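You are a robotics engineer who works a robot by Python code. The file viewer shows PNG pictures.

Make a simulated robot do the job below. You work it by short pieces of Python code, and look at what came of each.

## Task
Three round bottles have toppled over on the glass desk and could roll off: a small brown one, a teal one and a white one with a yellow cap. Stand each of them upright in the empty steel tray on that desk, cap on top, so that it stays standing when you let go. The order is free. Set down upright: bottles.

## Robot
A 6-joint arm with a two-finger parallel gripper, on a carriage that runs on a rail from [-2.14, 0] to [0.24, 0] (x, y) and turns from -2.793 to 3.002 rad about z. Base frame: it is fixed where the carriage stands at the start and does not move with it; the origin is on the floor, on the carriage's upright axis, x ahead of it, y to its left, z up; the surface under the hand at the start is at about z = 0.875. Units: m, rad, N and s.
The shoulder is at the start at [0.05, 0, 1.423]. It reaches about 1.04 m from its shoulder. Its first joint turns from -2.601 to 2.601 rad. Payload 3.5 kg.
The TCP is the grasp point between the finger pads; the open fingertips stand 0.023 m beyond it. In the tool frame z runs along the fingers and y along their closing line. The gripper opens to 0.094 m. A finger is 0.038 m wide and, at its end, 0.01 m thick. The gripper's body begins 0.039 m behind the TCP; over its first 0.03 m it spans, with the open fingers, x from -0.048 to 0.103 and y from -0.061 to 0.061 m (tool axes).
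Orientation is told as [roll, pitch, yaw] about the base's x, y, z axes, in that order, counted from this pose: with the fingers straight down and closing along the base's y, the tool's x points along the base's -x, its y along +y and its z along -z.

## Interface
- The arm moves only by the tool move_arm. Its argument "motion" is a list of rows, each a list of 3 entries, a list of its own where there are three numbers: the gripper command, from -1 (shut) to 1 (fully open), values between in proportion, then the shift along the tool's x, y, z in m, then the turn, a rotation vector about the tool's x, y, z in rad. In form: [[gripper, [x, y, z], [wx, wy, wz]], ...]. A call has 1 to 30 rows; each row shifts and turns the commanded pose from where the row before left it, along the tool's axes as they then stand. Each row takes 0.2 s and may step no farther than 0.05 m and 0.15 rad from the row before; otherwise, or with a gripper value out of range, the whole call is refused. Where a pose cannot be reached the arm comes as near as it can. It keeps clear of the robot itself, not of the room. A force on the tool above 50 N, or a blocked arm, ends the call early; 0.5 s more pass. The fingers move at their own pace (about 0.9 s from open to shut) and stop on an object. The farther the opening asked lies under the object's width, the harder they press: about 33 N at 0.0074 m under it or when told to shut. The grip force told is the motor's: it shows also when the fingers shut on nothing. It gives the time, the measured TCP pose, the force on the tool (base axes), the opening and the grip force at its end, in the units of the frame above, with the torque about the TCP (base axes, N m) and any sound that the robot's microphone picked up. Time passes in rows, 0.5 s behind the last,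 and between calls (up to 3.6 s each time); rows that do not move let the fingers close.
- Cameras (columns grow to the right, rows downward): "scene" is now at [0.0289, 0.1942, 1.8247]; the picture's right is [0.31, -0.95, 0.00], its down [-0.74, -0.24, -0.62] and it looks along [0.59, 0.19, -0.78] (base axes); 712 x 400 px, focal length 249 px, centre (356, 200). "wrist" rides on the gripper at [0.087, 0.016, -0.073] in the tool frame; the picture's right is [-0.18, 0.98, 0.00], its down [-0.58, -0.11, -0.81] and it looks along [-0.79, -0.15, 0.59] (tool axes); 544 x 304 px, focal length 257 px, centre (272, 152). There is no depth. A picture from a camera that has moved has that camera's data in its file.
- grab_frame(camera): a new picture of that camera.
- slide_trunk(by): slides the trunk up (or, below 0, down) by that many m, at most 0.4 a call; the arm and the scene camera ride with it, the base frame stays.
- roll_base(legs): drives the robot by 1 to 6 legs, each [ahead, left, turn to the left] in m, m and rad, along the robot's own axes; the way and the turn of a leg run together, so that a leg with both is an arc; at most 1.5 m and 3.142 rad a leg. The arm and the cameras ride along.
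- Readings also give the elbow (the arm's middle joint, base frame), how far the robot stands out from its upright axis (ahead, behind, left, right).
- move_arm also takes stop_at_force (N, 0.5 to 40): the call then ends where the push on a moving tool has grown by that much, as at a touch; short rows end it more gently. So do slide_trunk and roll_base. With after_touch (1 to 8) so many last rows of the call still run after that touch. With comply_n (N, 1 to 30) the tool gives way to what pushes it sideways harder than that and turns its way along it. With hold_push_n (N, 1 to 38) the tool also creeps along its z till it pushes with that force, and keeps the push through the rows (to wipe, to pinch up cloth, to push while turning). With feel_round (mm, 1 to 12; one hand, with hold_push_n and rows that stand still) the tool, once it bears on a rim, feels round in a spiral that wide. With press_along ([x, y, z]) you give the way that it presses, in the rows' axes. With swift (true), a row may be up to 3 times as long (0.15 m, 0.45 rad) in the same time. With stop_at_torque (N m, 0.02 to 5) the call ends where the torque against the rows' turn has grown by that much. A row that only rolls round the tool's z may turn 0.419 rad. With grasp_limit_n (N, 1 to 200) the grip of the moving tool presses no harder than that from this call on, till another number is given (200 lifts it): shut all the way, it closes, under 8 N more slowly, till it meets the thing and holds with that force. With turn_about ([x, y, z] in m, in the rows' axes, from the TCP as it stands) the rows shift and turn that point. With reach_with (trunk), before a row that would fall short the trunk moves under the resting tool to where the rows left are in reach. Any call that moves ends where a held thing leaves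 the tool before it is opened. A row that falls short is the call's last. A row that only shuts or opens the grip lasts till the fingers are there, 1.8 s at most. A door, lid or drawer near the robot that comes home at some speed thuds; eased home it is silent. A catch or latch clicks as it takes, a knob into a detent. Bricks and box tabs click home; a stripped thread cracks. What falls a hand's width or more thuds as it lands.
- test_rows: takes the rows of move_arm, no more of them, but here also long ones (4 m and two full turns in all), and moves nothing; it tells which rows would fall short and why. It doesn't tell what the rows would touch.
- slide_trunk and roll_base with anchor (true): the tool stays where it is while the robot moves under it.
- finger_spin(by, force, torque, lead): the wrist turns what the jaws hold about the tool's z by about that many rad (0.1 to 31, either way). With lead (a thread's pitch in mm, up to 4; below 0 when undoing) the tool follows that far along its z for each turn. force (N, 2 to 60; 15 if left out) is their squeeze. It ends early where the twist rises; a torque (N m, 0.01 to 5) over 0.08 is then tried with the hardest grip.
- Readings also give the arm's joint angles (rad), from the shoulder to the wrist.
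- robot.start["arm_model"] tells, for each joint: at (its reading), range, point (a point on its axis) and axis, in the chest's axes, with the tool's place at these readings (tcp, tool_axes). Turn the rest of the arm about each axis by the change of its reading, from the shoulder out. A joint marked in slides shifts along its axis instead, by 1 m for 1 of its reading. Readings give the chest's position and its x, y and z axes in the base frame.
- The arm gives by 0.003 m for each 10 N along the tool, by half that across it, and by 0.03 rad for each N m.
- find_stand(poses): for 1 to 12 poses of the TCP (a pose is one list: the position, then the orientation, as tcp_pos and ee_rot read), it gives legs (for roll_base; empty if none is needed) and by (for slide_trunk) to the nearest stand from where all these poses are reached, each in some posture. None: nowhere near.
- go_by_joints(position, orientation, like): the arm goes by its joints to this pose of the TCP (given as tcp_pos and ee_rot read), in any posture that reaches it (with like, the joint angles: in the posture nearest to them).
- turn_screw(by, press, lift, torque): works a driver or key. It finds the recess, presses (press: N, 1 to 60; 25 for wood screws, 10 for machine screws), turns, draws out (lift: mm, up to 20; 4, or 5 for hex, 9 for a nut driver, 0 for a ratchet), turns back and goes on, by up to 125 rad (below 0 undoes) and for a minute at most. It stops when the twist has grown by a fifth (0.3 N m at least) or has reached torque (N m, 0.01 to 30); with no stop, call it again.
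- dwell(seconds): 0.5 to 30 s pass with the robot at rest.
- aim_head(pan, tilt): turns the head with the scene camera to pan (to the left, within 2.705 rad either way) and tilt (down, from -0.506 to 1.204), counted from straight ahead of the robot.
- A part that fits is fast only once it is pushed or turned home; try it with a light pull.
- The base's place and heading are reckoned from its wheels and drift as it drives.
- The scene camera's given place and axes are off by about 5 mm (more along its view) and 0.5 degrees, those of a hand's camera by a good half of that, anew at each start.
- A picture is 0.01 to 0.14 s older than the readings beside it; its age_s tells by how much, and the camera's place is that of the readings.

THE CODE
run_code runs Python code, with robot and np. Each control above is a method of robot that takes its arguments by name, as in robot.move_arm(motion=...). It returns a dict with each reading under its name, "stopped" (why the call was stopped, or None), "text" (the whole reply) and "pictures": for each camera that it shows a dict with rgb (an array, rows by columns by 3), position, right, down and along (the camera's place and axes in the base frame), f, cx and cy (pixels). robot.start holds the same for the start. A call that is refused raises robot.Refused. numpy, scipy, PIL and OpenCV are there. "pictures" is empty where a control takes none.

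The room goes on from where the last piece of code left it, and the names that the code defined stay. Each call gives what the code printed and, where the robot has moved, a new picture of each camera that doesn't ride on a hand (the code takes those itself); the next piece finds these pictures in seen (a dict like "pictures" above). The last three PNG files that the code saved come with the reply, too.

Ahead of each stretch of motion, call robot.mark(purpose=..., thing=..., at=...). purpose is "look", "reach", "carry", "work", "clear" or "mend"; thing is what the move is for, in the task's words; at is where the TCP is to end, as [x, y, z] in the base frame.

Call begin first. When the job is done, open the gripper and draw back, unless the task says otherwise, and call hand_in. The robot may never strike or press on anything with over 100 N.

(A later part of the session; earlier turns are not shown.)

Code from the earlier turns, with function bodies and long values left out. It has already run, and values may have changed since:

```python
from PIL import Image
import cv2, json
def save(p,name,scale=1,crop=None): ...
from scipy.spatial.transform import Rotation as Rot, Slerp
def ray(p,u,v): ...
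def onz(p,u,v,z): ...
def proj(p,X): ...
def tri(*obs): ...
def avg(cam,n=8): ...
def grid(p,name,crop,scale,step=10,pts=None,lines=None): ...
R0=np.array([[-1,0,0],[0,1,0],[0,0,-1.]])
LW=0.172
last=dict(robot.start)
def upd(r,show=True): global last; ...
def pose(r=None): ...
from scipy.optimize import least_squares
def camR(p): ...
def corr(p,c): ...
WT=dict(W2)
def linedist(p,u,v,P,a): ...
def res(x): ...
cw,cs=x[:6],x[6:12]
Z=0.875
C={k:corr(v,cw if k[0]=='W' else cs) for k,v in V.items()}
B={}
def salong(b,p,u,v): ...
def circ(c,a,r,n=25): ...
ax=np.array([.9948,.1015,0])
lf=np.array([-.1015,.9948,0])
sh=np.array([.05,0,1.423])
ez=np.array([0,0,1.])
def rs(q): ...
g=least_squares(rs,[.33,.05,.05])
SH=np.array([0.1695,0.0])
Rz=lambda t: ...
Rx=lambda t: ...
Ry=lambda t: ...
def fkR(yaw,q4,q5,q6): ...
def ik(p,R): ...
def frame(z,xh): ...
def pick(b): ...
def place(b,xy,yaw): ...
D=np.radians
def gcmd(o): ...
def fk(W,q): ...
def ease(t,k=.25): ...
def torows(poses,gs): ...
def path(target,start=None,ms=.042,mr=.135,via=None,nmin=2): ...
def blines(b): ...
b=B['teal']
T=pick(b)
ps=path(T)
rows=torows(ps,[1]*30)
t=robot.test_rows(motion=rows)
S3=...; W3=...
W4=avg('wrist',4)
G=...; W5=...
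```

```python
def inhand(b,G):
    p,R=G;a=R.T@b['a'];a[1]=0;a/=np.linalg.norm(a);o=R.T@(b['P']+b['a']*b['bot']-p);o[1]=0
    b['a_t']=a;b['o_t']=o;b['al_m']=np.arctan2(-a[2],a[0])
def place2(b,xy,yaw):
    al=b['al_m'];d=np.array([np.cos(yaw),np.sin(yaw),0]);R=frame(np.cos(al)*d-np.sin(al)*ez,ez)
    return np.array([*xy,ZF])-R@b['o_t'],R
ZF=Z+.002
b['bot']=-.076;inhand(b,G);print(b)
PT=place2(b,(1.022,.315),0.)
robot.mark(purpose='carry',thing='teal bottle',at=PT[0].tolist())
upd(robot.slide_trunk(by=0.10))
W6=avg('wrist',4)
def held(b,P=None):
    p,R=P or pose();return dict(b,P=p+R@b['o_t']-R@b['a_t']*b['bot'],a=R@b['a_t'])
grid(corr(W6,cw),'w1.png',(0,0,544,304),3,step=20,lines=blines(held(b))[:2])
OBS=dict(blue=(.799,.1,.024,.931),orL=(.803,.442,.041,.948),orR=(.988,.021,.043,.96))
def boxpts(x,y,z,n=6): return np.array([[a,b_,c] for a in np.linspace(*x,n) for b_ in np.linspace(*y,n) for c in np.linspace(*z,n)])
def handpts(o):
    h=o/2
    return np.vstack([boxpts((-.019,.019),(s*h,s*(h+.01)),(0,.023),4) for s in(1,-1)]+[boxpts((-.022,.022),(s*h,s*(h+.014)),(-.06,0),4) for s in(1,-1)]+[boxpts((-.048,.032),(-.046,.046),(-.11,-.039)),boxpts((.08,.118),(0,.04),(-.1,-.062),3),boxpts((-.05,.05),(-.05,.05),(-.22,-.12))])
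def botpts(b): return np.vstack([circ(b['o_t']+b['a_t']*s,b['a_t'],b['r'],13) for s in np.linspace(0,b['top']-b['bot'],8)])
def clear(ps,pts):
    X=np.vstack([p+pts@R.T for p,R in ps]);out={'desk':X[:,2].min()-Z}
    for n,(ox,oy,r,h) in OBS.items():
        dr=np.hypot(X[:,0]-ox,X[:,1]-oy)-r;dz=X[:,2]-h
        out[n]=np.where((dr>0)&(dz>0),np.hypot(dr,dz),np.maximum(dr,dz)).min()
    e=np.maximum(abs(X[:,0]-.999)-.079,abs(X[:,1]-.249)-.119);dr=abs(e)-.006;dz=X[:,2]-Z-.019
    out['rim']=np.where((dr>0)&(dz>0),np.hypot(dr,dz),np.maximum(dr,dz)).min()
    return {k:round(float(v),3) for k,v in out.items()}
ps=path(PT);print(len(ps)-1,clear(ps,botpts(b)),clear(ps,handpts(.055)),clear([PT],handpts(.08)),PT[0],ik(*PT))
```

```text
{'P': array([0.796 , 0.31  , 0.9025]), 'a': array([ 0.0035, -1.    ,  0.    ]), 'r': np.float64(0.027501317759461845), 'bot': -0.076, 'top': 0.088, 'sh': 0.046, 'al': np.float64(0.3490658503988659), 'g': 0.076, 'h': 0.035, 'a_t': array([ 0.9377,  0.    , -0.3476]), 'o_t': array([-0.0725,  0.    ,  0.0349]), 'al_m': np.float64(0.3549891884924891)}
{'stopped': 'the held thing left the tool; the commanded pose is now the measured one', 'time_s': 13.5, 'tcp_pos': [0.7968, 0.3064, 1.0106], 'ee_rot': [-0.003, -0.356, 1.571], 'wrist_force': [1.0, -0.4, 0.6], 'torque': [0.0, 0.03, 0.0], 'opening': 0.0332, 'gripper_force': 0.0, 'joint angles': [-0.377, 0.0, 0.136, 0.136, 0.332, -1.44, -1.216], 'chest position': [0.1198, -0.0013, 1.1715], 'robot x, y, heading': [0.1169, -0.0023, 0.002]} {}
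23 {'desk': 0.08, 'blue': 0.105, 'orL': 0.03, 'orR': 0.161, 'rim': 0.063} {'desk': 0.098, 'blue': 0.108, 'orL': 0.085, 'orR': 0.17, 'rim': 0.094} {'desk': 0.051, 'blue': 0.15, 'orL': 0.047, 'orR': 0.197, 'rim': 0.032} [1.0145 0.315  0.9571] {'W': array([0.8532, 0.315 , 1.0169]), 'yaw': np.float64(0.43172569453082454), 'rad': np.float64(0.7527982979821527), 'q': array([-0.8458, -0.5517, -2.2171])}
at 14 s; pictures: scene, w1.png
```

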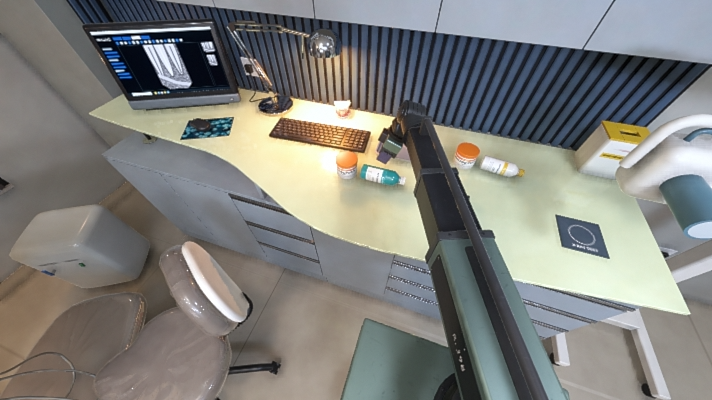

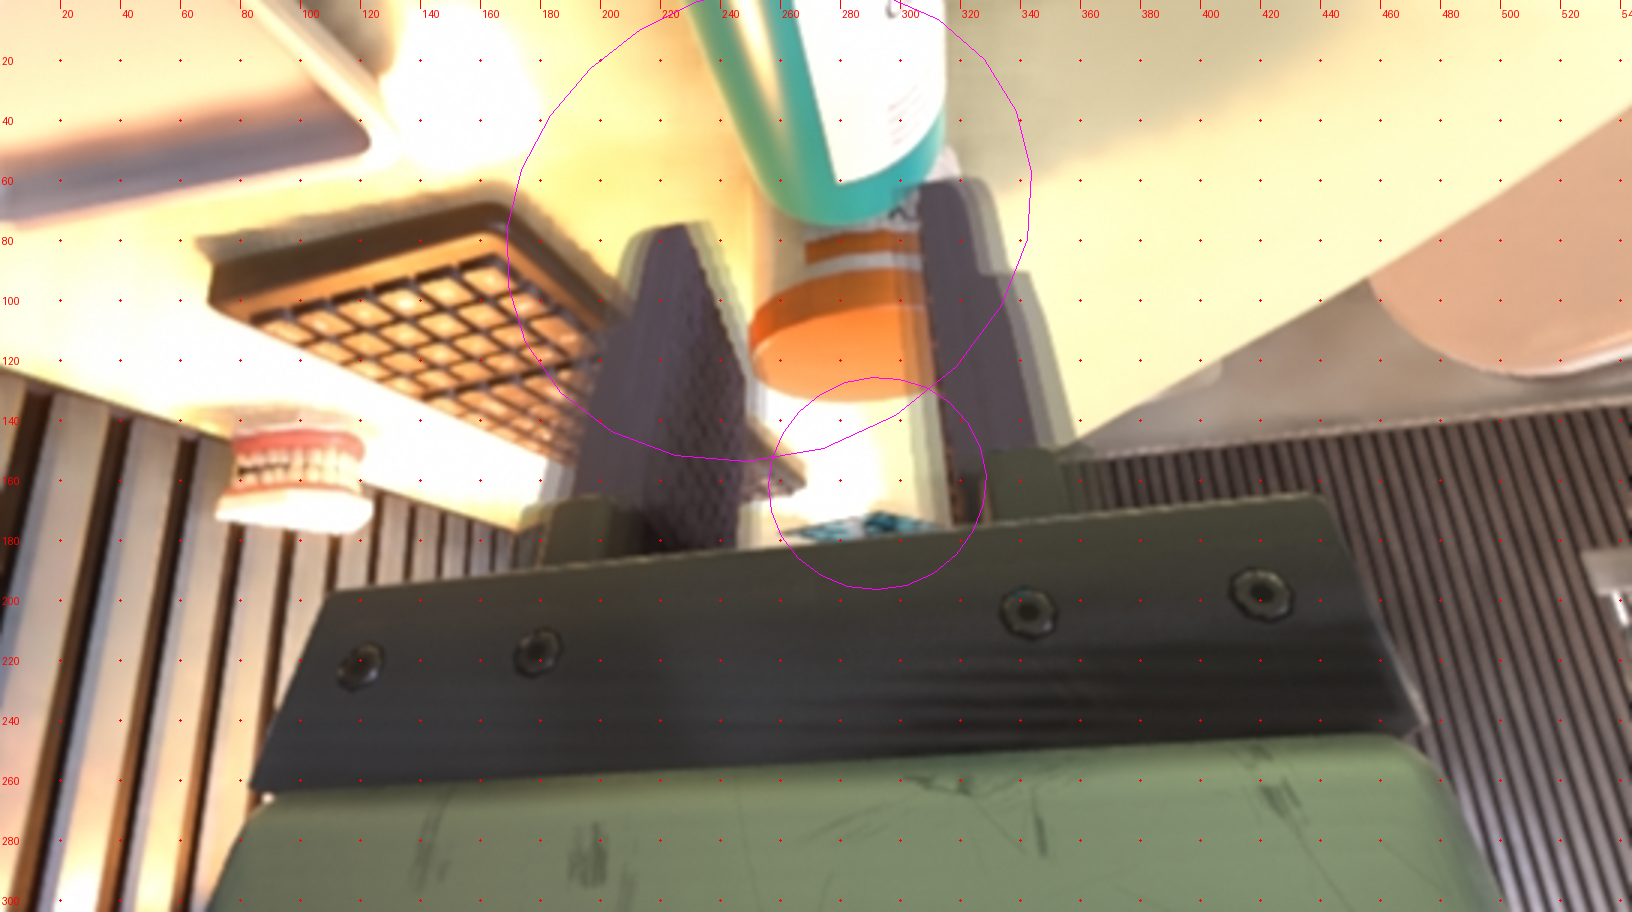

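```python
print(last['text'])
TC=corr(WT,cw)
def onx(u,v,xx):
    o,d=ray(TC,u,v);return o+d*(xx-o[0])/d[0]
def bright(p,g=.55):
    q=dict(p);q['rgb']=255*(np.asarray(p['rgb'])/255.)**g;return q
def padl(o):
    h=o/2+.0007
    return [[(.019,s*h,-.0284),(.019,s*h,.023),(-.019,s*h,.023),(-.019,s*h,-.0284),(.019,s*h,-.0284)] for s in(1,-1)]
grid(dict(TC,rgb=bright(W5)['rgb']),'w0.png',(120,30,430,210),5,step=20,lines=padl(.0547))
grid(dict(TC,rgb=bright(W4)['rgb']),'w1.png',(120,30,430,210),5,step=20,lines=padl(.0942))
W7=avg('wrist',3)
grid(corr(W7,cw),'w2.png',(0,0,544,304),3,step=20,lines=blines(b)[:2])
```

```text
time_s: 13.5
tcp_pos: [0.7968, 0.3064, 1.0106]
ee_rot: [-0.003, -0.356, 1.571]
wrist_force: [1.0, -0.4, 0.6]
torque: [0.0, 0.03, 0.0]
opening: 0.0332
gripper_force: 0.0
joint angles: [-0.377, 0.0, 0.136, 0.136, 0.332, -1.44, -1.216]
elbow: [0.7038, 0.2123, 1.1723]
trunk travel left (down, up): [-0.696, 0.274]
robot x, y, heading: [0.1169, -0.0023, 0.002]
stands out: [0.724, 2.47, 0.337, 0.219]
chest position: [0.1198, -0.0013, 1.1715]
chest axes: [[1.0, -0.0025, -0.0001], [0.0025, 1.0, 0.0], [0.0001, 0.0, 1.0]]
head pan, tilt: [0.316, 0.899]
stopped: the held thing left the tool; the commanded pose is now the measured one
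at 14 s; pictures: w0.png, w1.png, w2.png
```

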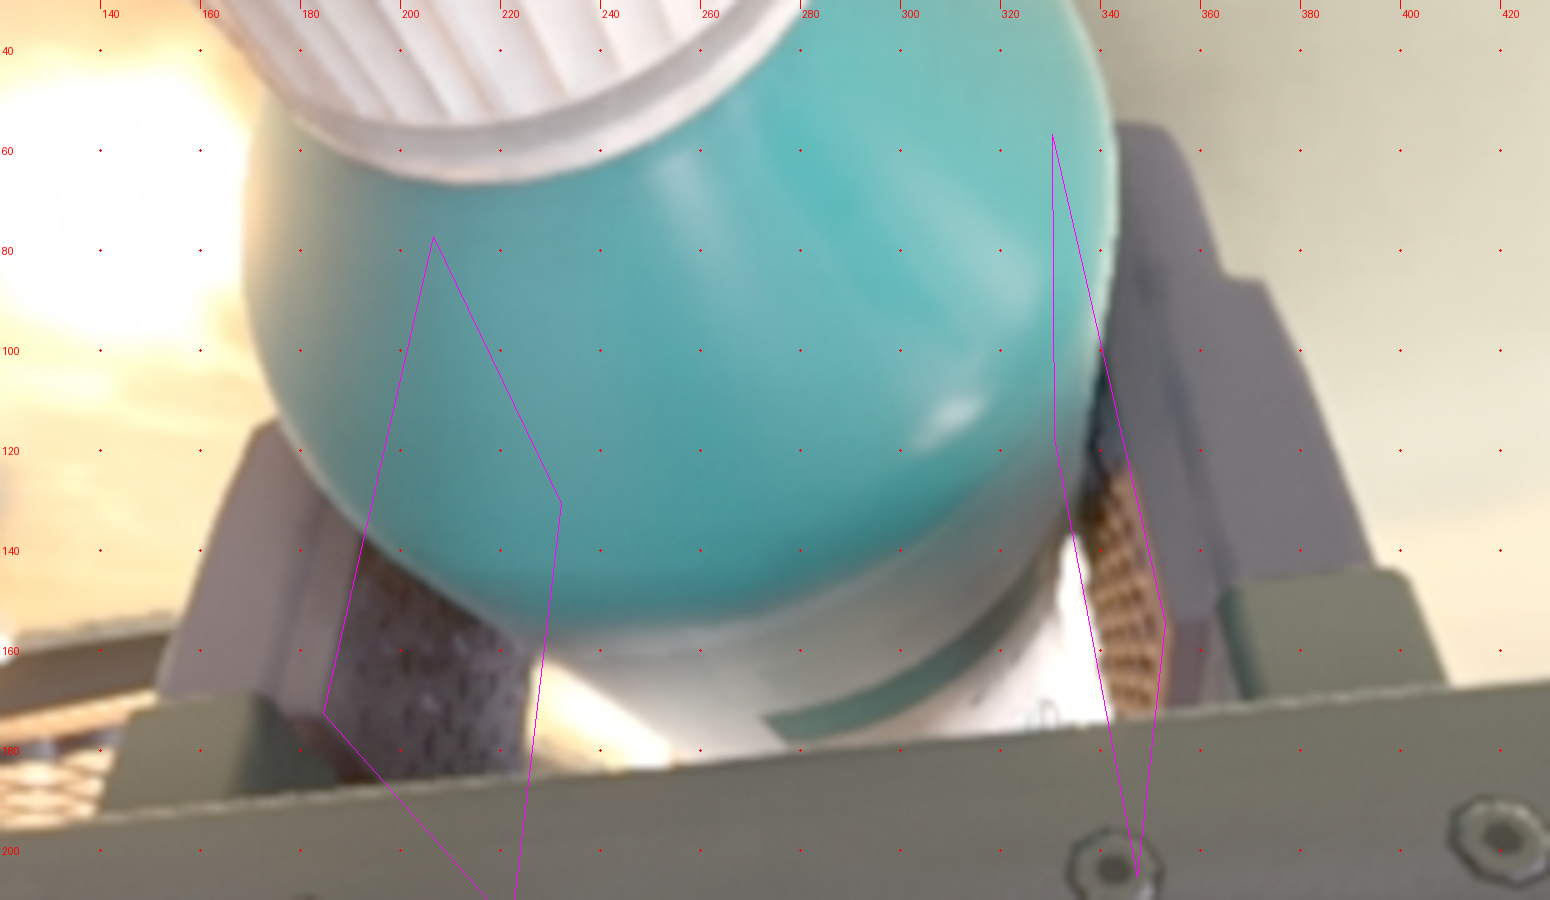

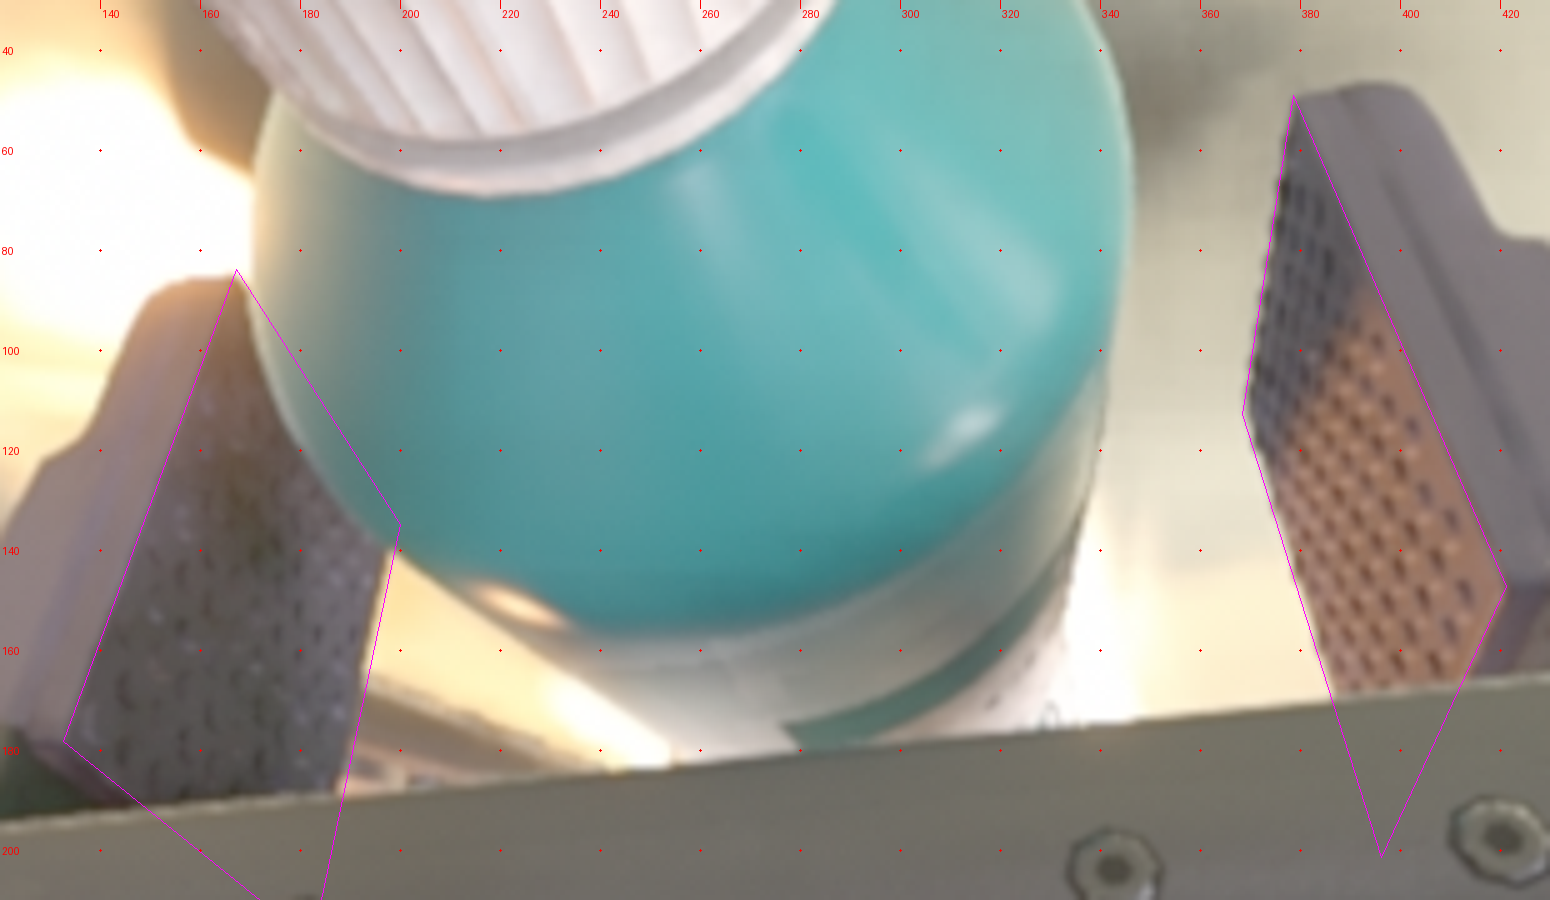

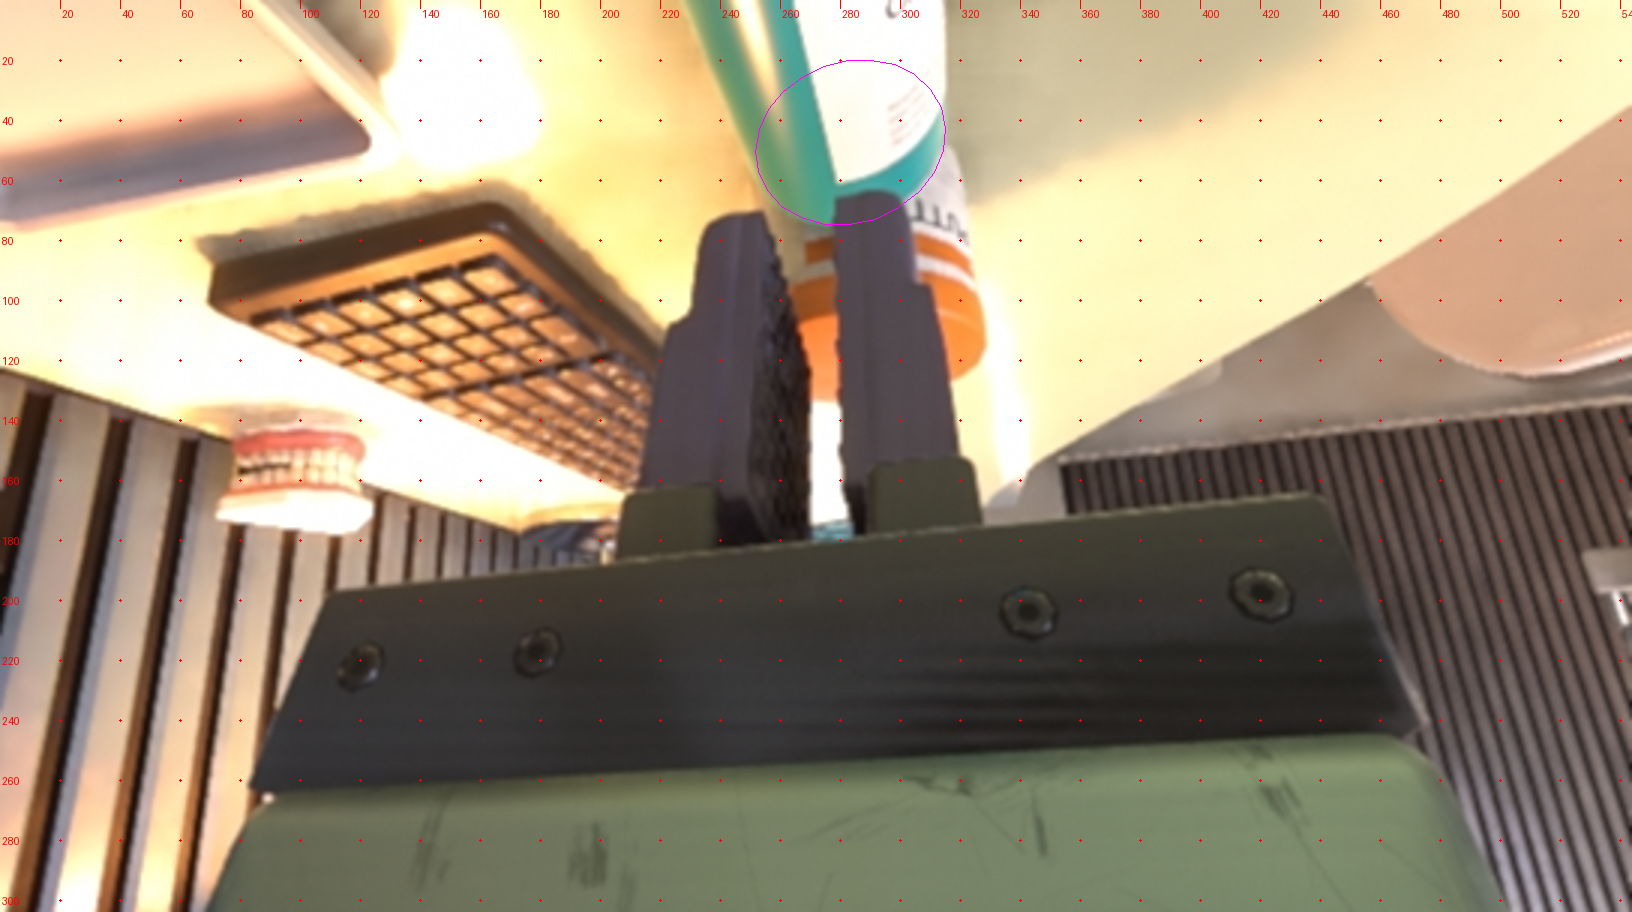

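```python
def gray(p): return cv2.cvtColor(np.clip(p['rgb'],0,255).astype(np.uint8),cv2.COLOR_RGB2GRAY)
def flow(a,b_,P):
    P=np.float32(P).reshape(-1,1,2);Q,st,e=cv2.calcOpticalFlowPyrLK(gray(a),gray(b_),P,None,winSize=(15,15),maxLevel=2);return (Q-P).reshape(-1,2)
print('bg',flow(W4,W5,[(110,158),(56,186),(58,172),(75,215),(487,153),(530,168)]))
print('bottle',flow(W4,W5,[(277,175),(220,57),(238,54),(250,49)]))
print('hover bg',flow(W3,W7,[(122,47),(66,80),(70,100),(85,155),(480,115),(268,82)]),'label',flow(W3,W7,[(270,15),(297,5),(303,35)]))
def fitcyl(E,r0,cam=None):
    cam=cam or TC
    def rs(q):
        y,z,yaw,r=q;al=.353;a=np.array([np.cos(al),yaw,-np.sin(al)]);a/=np.linalg.norm(a)
        return [(linedist(cam,u,v,np.array([0,y,z]),a)[0]-r)*1000 for u,v in E]+[(r-r0)*1000]
    g=least_squares(rs,[0,.008,0,r0],x_scale=.01);return g.x,g.fun
print(fitcyl([(200,140.5),(225,160),(252,181),(341.5,105),(338.5,130),(335,150)],.0275))
print(fitcyl([(206,146),(228,162),(254,181),(338.7,103),(333.5,136),(331.2,151)],.0275))
for u,v in [(272,180.5),(150,192),(420,167)]:
    o,d=ray(TC,u,v);print('rail edge',o+d*(-.039-o[2])/d[2])
S7=avg('scene')
im=np.vstack([np.clip(q['rgb'][145:195,330:420],0,255).astype(np.uint8) for q in (S3,S7)]);Image.fromarray(im).resize((900,1000),Image.BICUBIC).save('s0.png')
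im=np.hstack([np.clip(q['rgb'][0:90,215:335],0,255).astype(np.uint8) for q in (W3,W7)]);Image.fromarray(im).resize((1680,630),Image.BICUBIC).save('w0.png')
```

```text
bg [[ 44.7436  -6.1549]
 [  0.2375  -0.7039]
 [  0.2674  -0.789 ]
 [ -0.2445  -0.6067]
 [-72.3226  12.3477]
 [  0.0874   0.1118]]
bottle [[-2.2332  0.0419]
 [-5.9795 -2.0719]
 [-5.5203 -2.0561]
 [-6.1569 -1.3998]]
hover bg [[  0.0739   0.9935]
 [ -0.0255   0.3144]
 [  0.1631   0.6305]
 [  0.5477   0.1603]
 [-38.1914  17.0369]
 [-30.0039  -5.2262]] label [[-2.0013  2.5741]
 [-1.7068  1.2948]
 [-1.1246  1.2475]]
(array([0.0014, 0.006 , 0.0065, 0.0274]), array([-0.6907, -0.169 ,  0.8264, -0.7039,  0.0979,  0.5659, -0.0734]))
(array([0.0002, 0.0073, 0.0069, 0.0275]), array([-0.2901, -0.0884,  0.373 , -0.2525,  0.008 ,  0.2372, -0.0128]))
rail edge [ 0.0262  0.0038 -0.039 ]
rail edge [ 0.0265 -0.0332 -0.039 ]
rail edge [ 0.0258  0.0424 -0.039 ]
at 14 s; pictures: s0.png, w0.png
```

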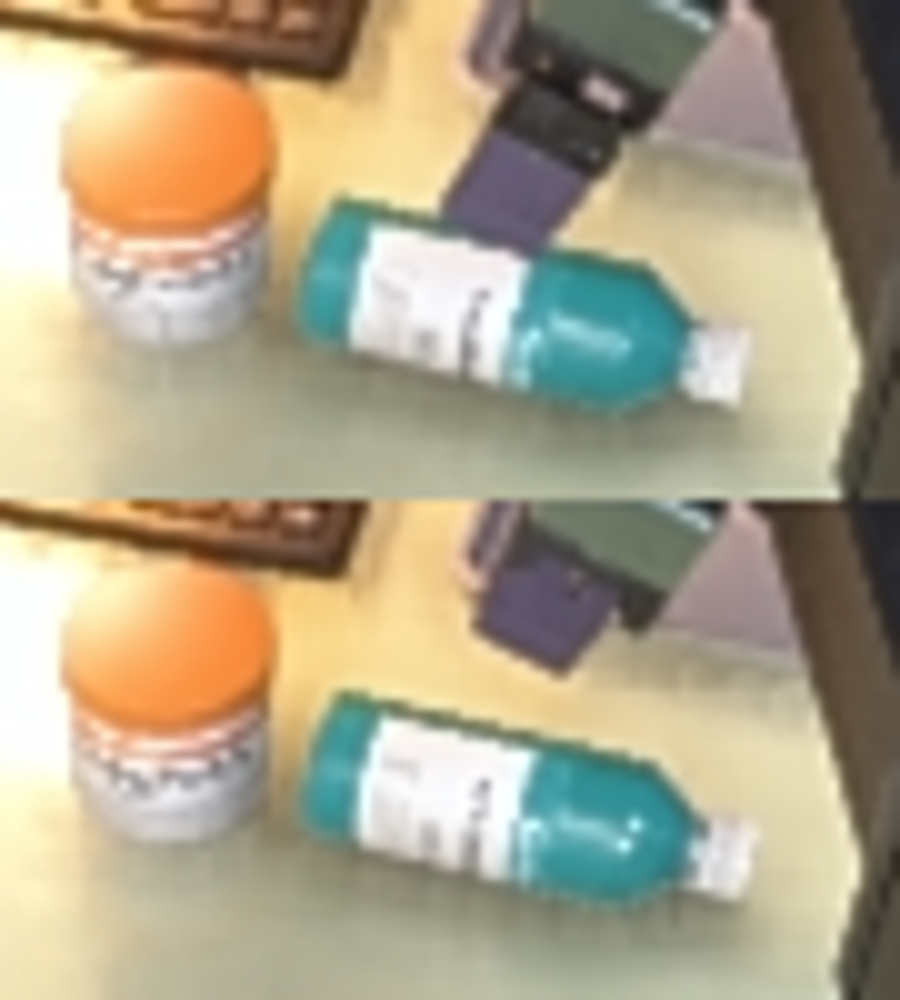

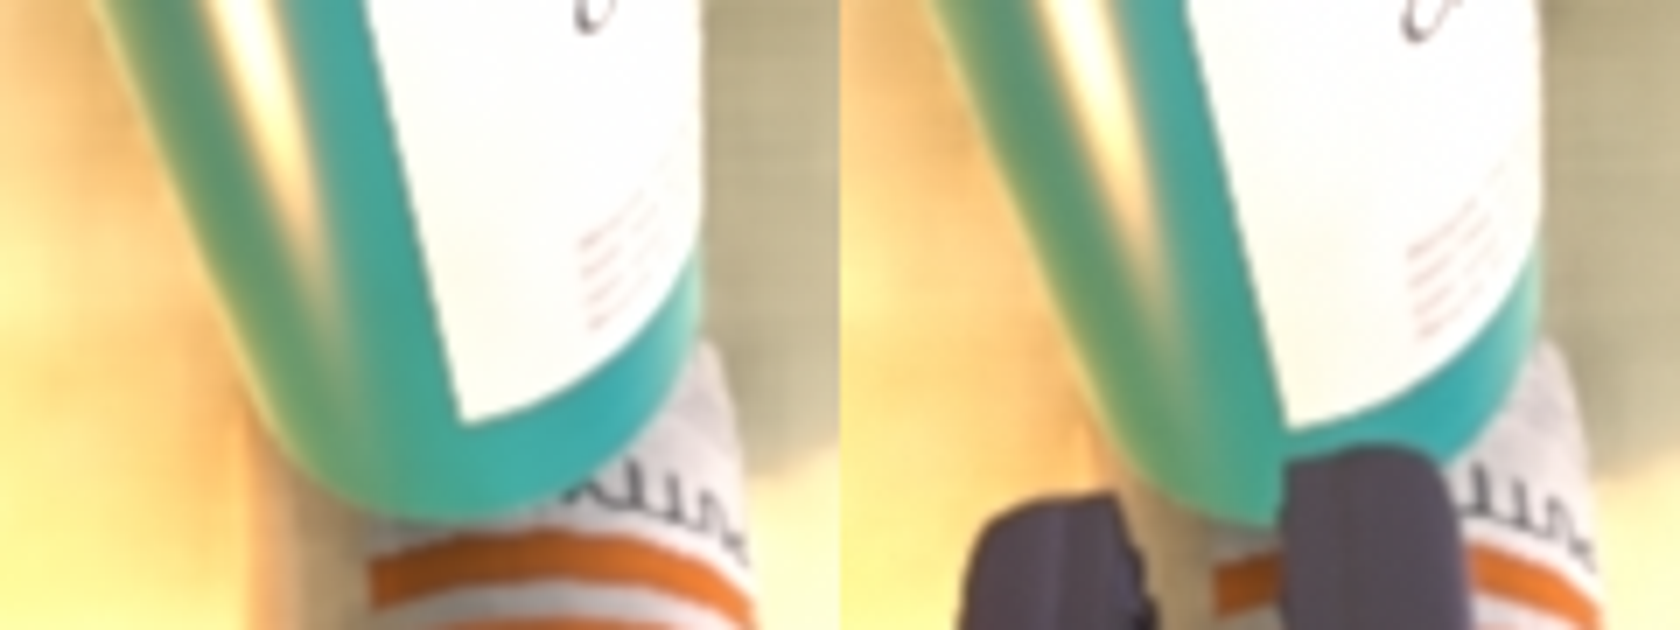

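```python
Z3=[0,0,0]
b['P'][0]=0.7962
robot.mark(purpose='mend',thing='teal bottle',at=[0.796,0.306,0.907])
upd(robot.move_arm(motion=[[gcmd(.08),Z3,Z3]],grasp_limit_n=200))
if last['opening']>.075:
    upd(robot.slide_trunk(by=-0.103))
    W8=avg('wrist',3)
    if last['stopped'] is None and np.linalg.norm(last['wrist_force'])<4:
        upd(robot.move_arm(motion=[[-1,Z3,Z3],[-1,Z3,Z3]]))
        W9=avg('wrist',3);G=pose()
        grid(corr(bright(W9),cw),'w1.png',(0,0,544,304),3,step=20,lines=blines(b)[:2])
        print(flow(W8,W9,[(277,175),(220,67),(238,64)]))
```

```text
{'stopped': None, 'time_s': 15.4, 'tcp_pos': [0.7967, 0.3064, 1.0107], 'ee_rot': [-0.003, -0.356, 1.571], 'wrist_force': [-0.6, 0.2, -0.3], 'torque': [-0.01, -0.02, -0.02], 'opening': 0.0801, 'gripper_force': 0.1, 'joint angles': [-0.377, 0.0, 0.136, 0.136, 0.332, -1.44, -1.216], 'chest position': [0.1197, -0.0013, 1.1716], 'robot x, y, heading': [0.1169, -0.0023, 0.002]} {'mean force': [0.16, -0.15, -0.09], "joints allow a turn about the tool's z of": [4.189, -1.745]}
{'stopped': None, 'time_s': 17.2, 'tcp_pos': [0.7961, 0.3064, 0.9058], 'ee_rot': [-0.003, -0.356, 1.571], 'wrist_force': [0.6, -0.4, -0.2], 'torque': [0.02, 0.02, -0.02], 'opening': 0.0801, 'gripper_force': 0.0, 'joint angles': [-0.377, 0.0, 0.136, 0.136, 0.332, -1.44, -1.216], 'chest position': [0.1199, -0.0005, 1.0675], 'robot x, y, heading': [0.1169, -0.0023, 0.002]} {}
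{'stopped': None, 'time_s': 18.4, 'tcp_pos': [0.7962, 0.3066, 0.9057], 'ee_rot': [-0.003, -0.356, 1.571], 'wrist_force': [0.3, 0.4, -0.7], 'torque': [0.13, 0.0, 0.01], 'opening': 0.0548, 'gripper_force': 33.2, 'joint angles': [-0.377, 0.0, 0.136, 0.136, 0.332, -1.44, -1.216], 'chest position': [0.1199, -0.0005, 1.0674], 'robot x, y, heading': [0.1169, -0.0023, 0.002]} {'mean force': [0.24, 0.1, 0.19], "joints allow a turn about the tool's z of": [4.189, -1.745]}
[[-2.1737  0.1553]
 [-1.8696 -2.1515]
 [-0.6528 -2.4299]]
at 18 s; pictures: scene, w1.png
```

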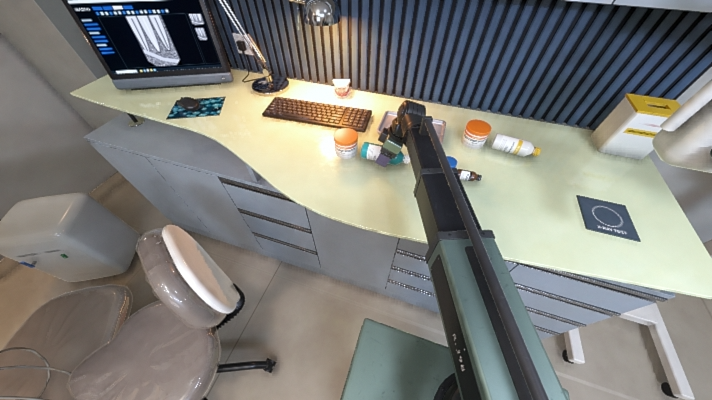

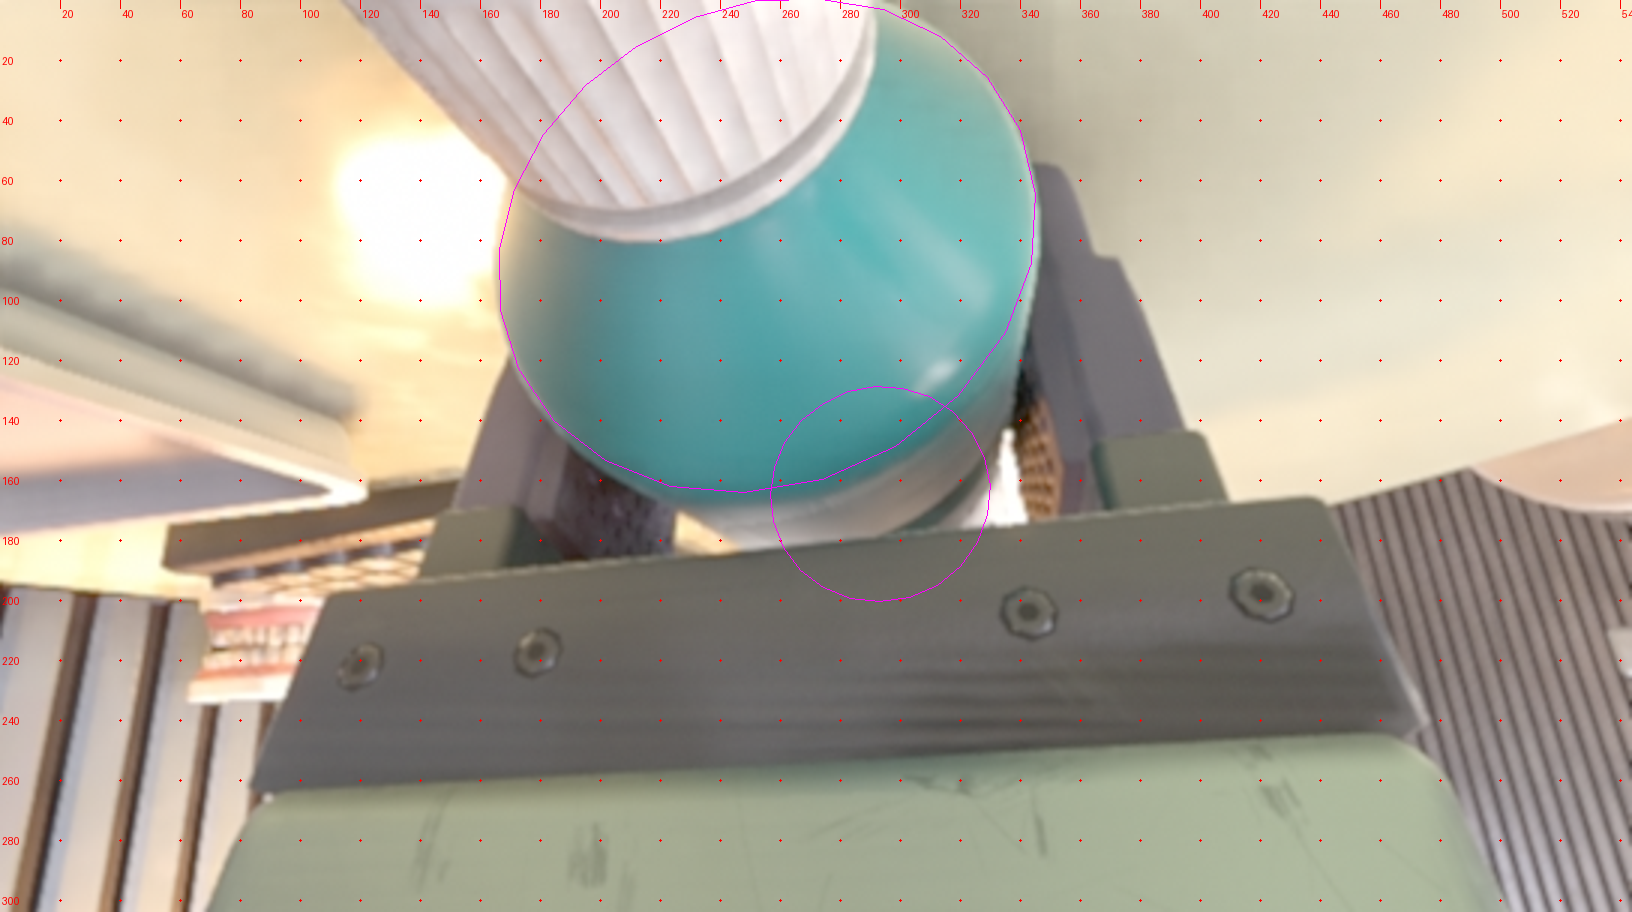

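```python
inhand(b,G);PT=place2(b,(1.022,.315),0.)
robot.mark(purpose='carry',thing='teal bottle',at=PT[0].tolist())
upd(robot.slide_trunk(by=0.02))
W10=avg('wrist',3)
fl=flow(W9,W10,[(215,69),(232,67),(245,63)]);print(fl)
if last['stopped'] is None and np.abs(fl).max()<5:
    upd(robot.slide_trunk(by=0.08))
    W10=avg('wrist',3);print(flow(W9,W10,[(215,69),(232,67),(245,63)]))
grid(corr(bright(W10),cw),'w1.png',(0,0,544,304),3,step=20,lines=blines(held(b))[:2])
```

```text
{'stopped': None, 'time_s': 19.2, 'tcp_pos': [0.7956, 0.3048, 0.9277], 'ee_rot': [-0.003, -0.355, 1.571], 'wrist_force': [0.0, -0.6, -2.9], 'torque': [-0.05, 0.04, 0.01], 'opening': 0.0548, 'gripper_force': 32.7, 'joint angles': [-0.377, 0.0, 0.136, 0.136, 0.33, -1.44, -1.216], 'chest position': [0.1194, 0.0002, 1.0889], 'robot x, y, heading': [0.1169, -0.0023, 0.002]} {}
[[-0.044   0.0926]
 [ 0.014   0.1705]
 [-0.5139  0.4083]]
{'stopped': None, 'time_s': 20.7, 'tcp_pos': [0.7976, 0.3067, 1.0074], 'ee_rot': [-0.001, -0.355, 1.571], 'wrist_force': [-0.7, 0.6, -4.0], 'torque': [-0.07, 0.01, 0.0], 'opening': 0.0548, 'gripper_force': 32.8, 'joint angles': [-0.377, 0.0, 0.136, 0.136, 0.332, -1.44, -1.216], 'chest position': [0.1205, 0.0, 1.1688], 'robot x, y, heading': [0.1169, -0.0023, 0.002]} {}
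[[-0.1216 -0.0302]
 [ 0.0625  0.0411]
 [-0.1477  0.0909]]
at 21 s; pictures: scene, w1.png
```

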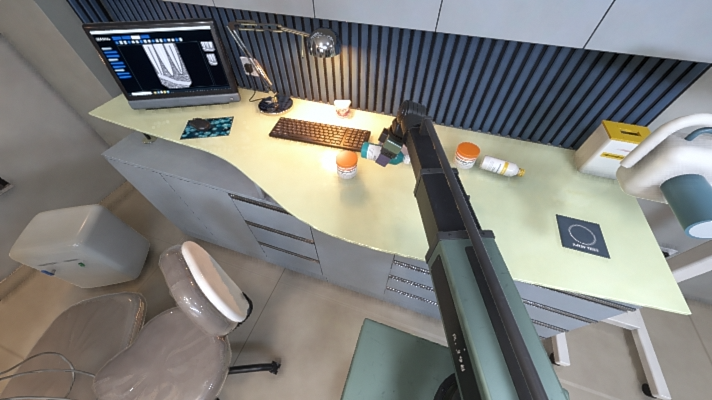

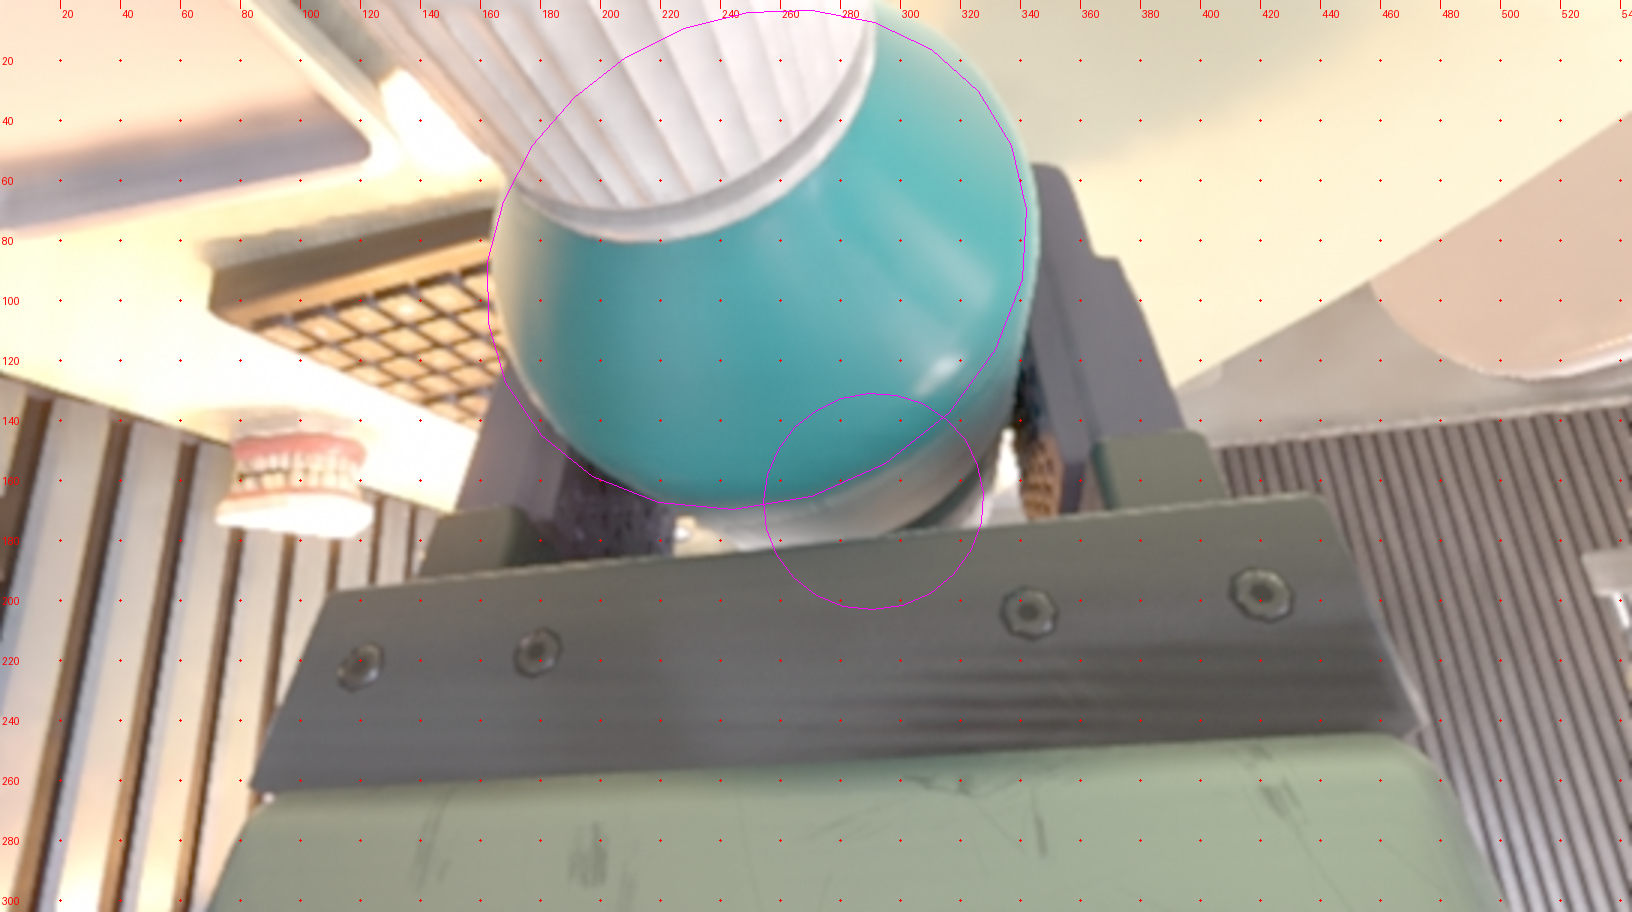

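```python
ps=path(PT,via=(.015,-.015));rows=torows(ps,[-1]*30)
c1,c2=clear(ps,botpts(b)),clear(ps,handpts(.055));print(len(rows),c1,c2,clear([PT],handpts(.08)))
t=robot.test_rows(motion=rows);print(t['text'])
if 'every row' in t['text'] and min(c1.values())>.02:
    robot.mark(purpose='carry',thing='teal bottle',at=PT[0].tolist())
    upd(robot.move_arm(motion=rows))
    W11=avg('wrist',3);S11=avg('scene');print(flow(W9,W11,[(215,69),(232,67),(245,63)]))
    h=held(b);print(h['a'],h['P']+h['a']*h['bot'])
    TR=[[(.93,.141,ZF),(1.07,.141,ZF),(1.07,.359,ZF),(.93,.359,ZF),(.93,.141,ZF)]]
    grid(corr(bright(W11),cw),'w1.png',(0,0,544,304),3,step=20,lines=blines(h)[:2]+TR)
    grid(corr(S11,cs),'s0.png',(320,50,500,200),7,step=20,lines=blines(h)+TR)
```

```text
23 {'desk': 0.08, 'blue': 0.102, 'orL': 0.032, 'orR': 0.144, 'rim': 0.062} {'desk': 0.095, 'blue': 0.104, 'orL': 0.084, 'orR': 0.153, 'rim': 0.086} {'desk': 0.05, 'blue': 0.15, 'orL': 0.048, 'orR': 0.197, 'rim': 0.031}
every row is in reach
{'stopped': None, 'time_s': 25.5, 'tcp_pos': [1.0179, 0.3144, 1.1073], 'ee_rot': [-0.008, 1.217, 3.131], 'wrist_force': [0.2, 0.3, -1.9], 'torque': [-0.01, -0.01, 0.03], 'opening': 0.0548, 'gripper_force': 33.2, 'joint angles': [-0.433, 0.0, 0.178, 0.178, -0.845, -0.55, -2.215], 'chest position': [0.12, 0.0002, 1.168], 'robot x, y, heading': [0.1169, -0.0023, 0.002]} {"joints allow a turn about the tool's z of": [5.236, -0.698]}
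[[-43.6825   1.9596]
 [-20.8409  18.5194]
 [ 15.3625  51.0042]]
[-0.0022 -0.0028  1.    ] [1.0213 0.3146 1.0279]
at 25 s; pictures: scene, w1.png, s0.png
```

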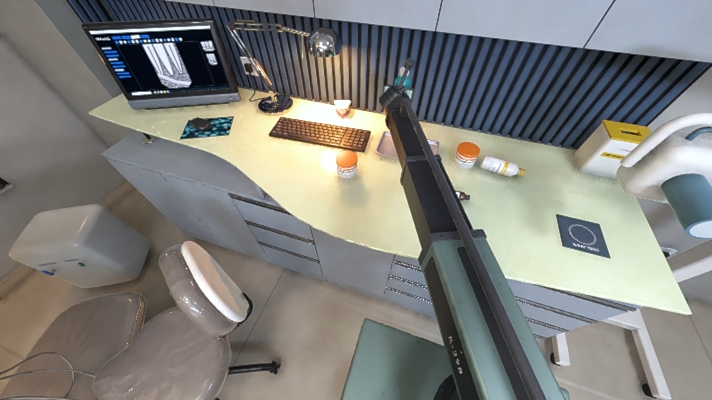

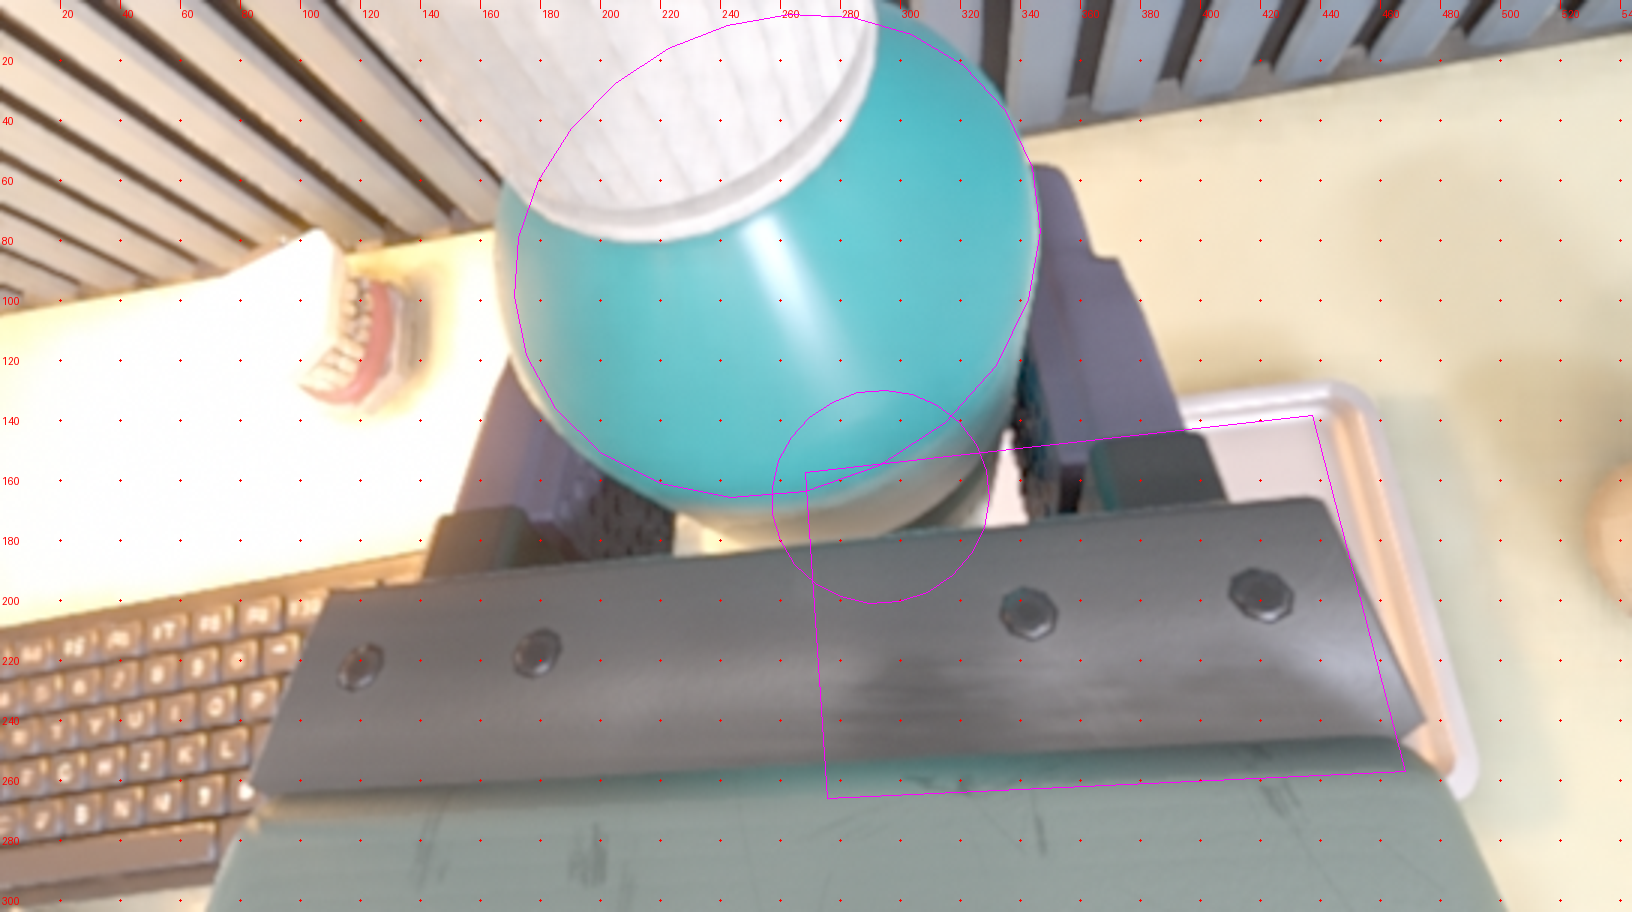

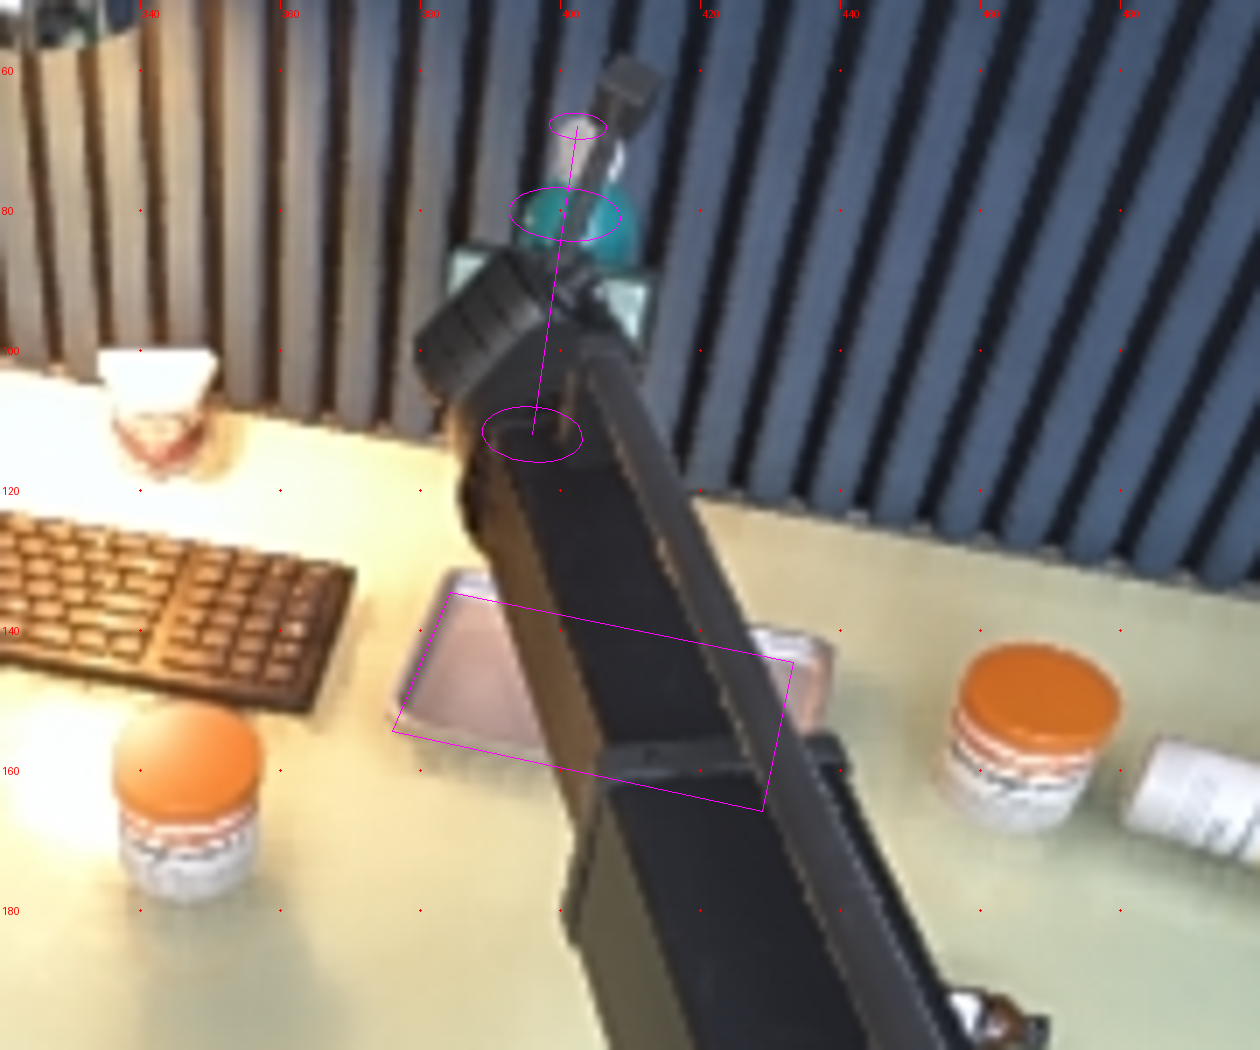

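```python
def bottom(b):
    h=held(b);return h['P']+h['a']*h['bot']
robot.mark(purpose='carry',thing='teal bottle',at=PT[0].tolist())
upd(robot.slide_trunk(by=float(ZF+.009-bottom(b)[2])));print(bottom(b))
if last['stopped'] is None and last['wrist_force'][2]<0:
    upd(robot.slide_trunk(by=float(ZF-.002-bottom(b)[2]),stop_at_force=3.5));print(bottom(b))
W12=avg('wrist',3);S12=avg('scene');h=held(b)
grid(corr(W12,cw),'w1.png',(0,0,544,304),3,step=20,lines=blines(h)[:2]+TR)
grid(corr(S12,cs),'s0.png',(320,40,500,190),7,step=20)
```

```text
{'stopped': None, 'time_s': 27.6, 'tcp_pos': [1.0175, 0.3156, 0.9672], 'ee_rot': [0.002, 1.213, 3.143], 'wrist_force': [-0.1, 0.7, -3.0], 'torque': [0.02, 0.01, 0.02], 'opening': 0.0548, 'gripper_force': 32.3, 'joint angles': [-0.433, 0.0, 0.178, 0.178, -0.845, -0.555, -2.218], 'chest position': [0.1188, -0.0004, 1.0271], 'robot x, y, heading': [0.1169, -0.0023, 0.002]} {}
[1.0206 0.3155 0.8878]
{'stopped': 'the force on the tool changed by as much as was asked; the commanded pose is now the measured one', 'time_s': 28.9, 'tcp_pos': [1.0164, 0.314, 0.9598], 'ee_rot': [0.002, 1.214, 3.143], 'wrist_force': [0.2, -1.3, -3.5], 'torque': [0.02, 0.04, -0.01], 'opening': 0.0548, 'gripper_force': 32.8, 'joint angles': [-0.433, 0.0, 0.178, 0.178, -0.846, -0.553, -2.217], 'chest position': [0.1192, 0.0002, 1.0201], 'robot x, y, heading': [0.1169, -0.0023, 0.002]} {}
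[1.0195 0.3139 0.8804]
at 29 s; pictures: scene, w1.png, s0.png
```

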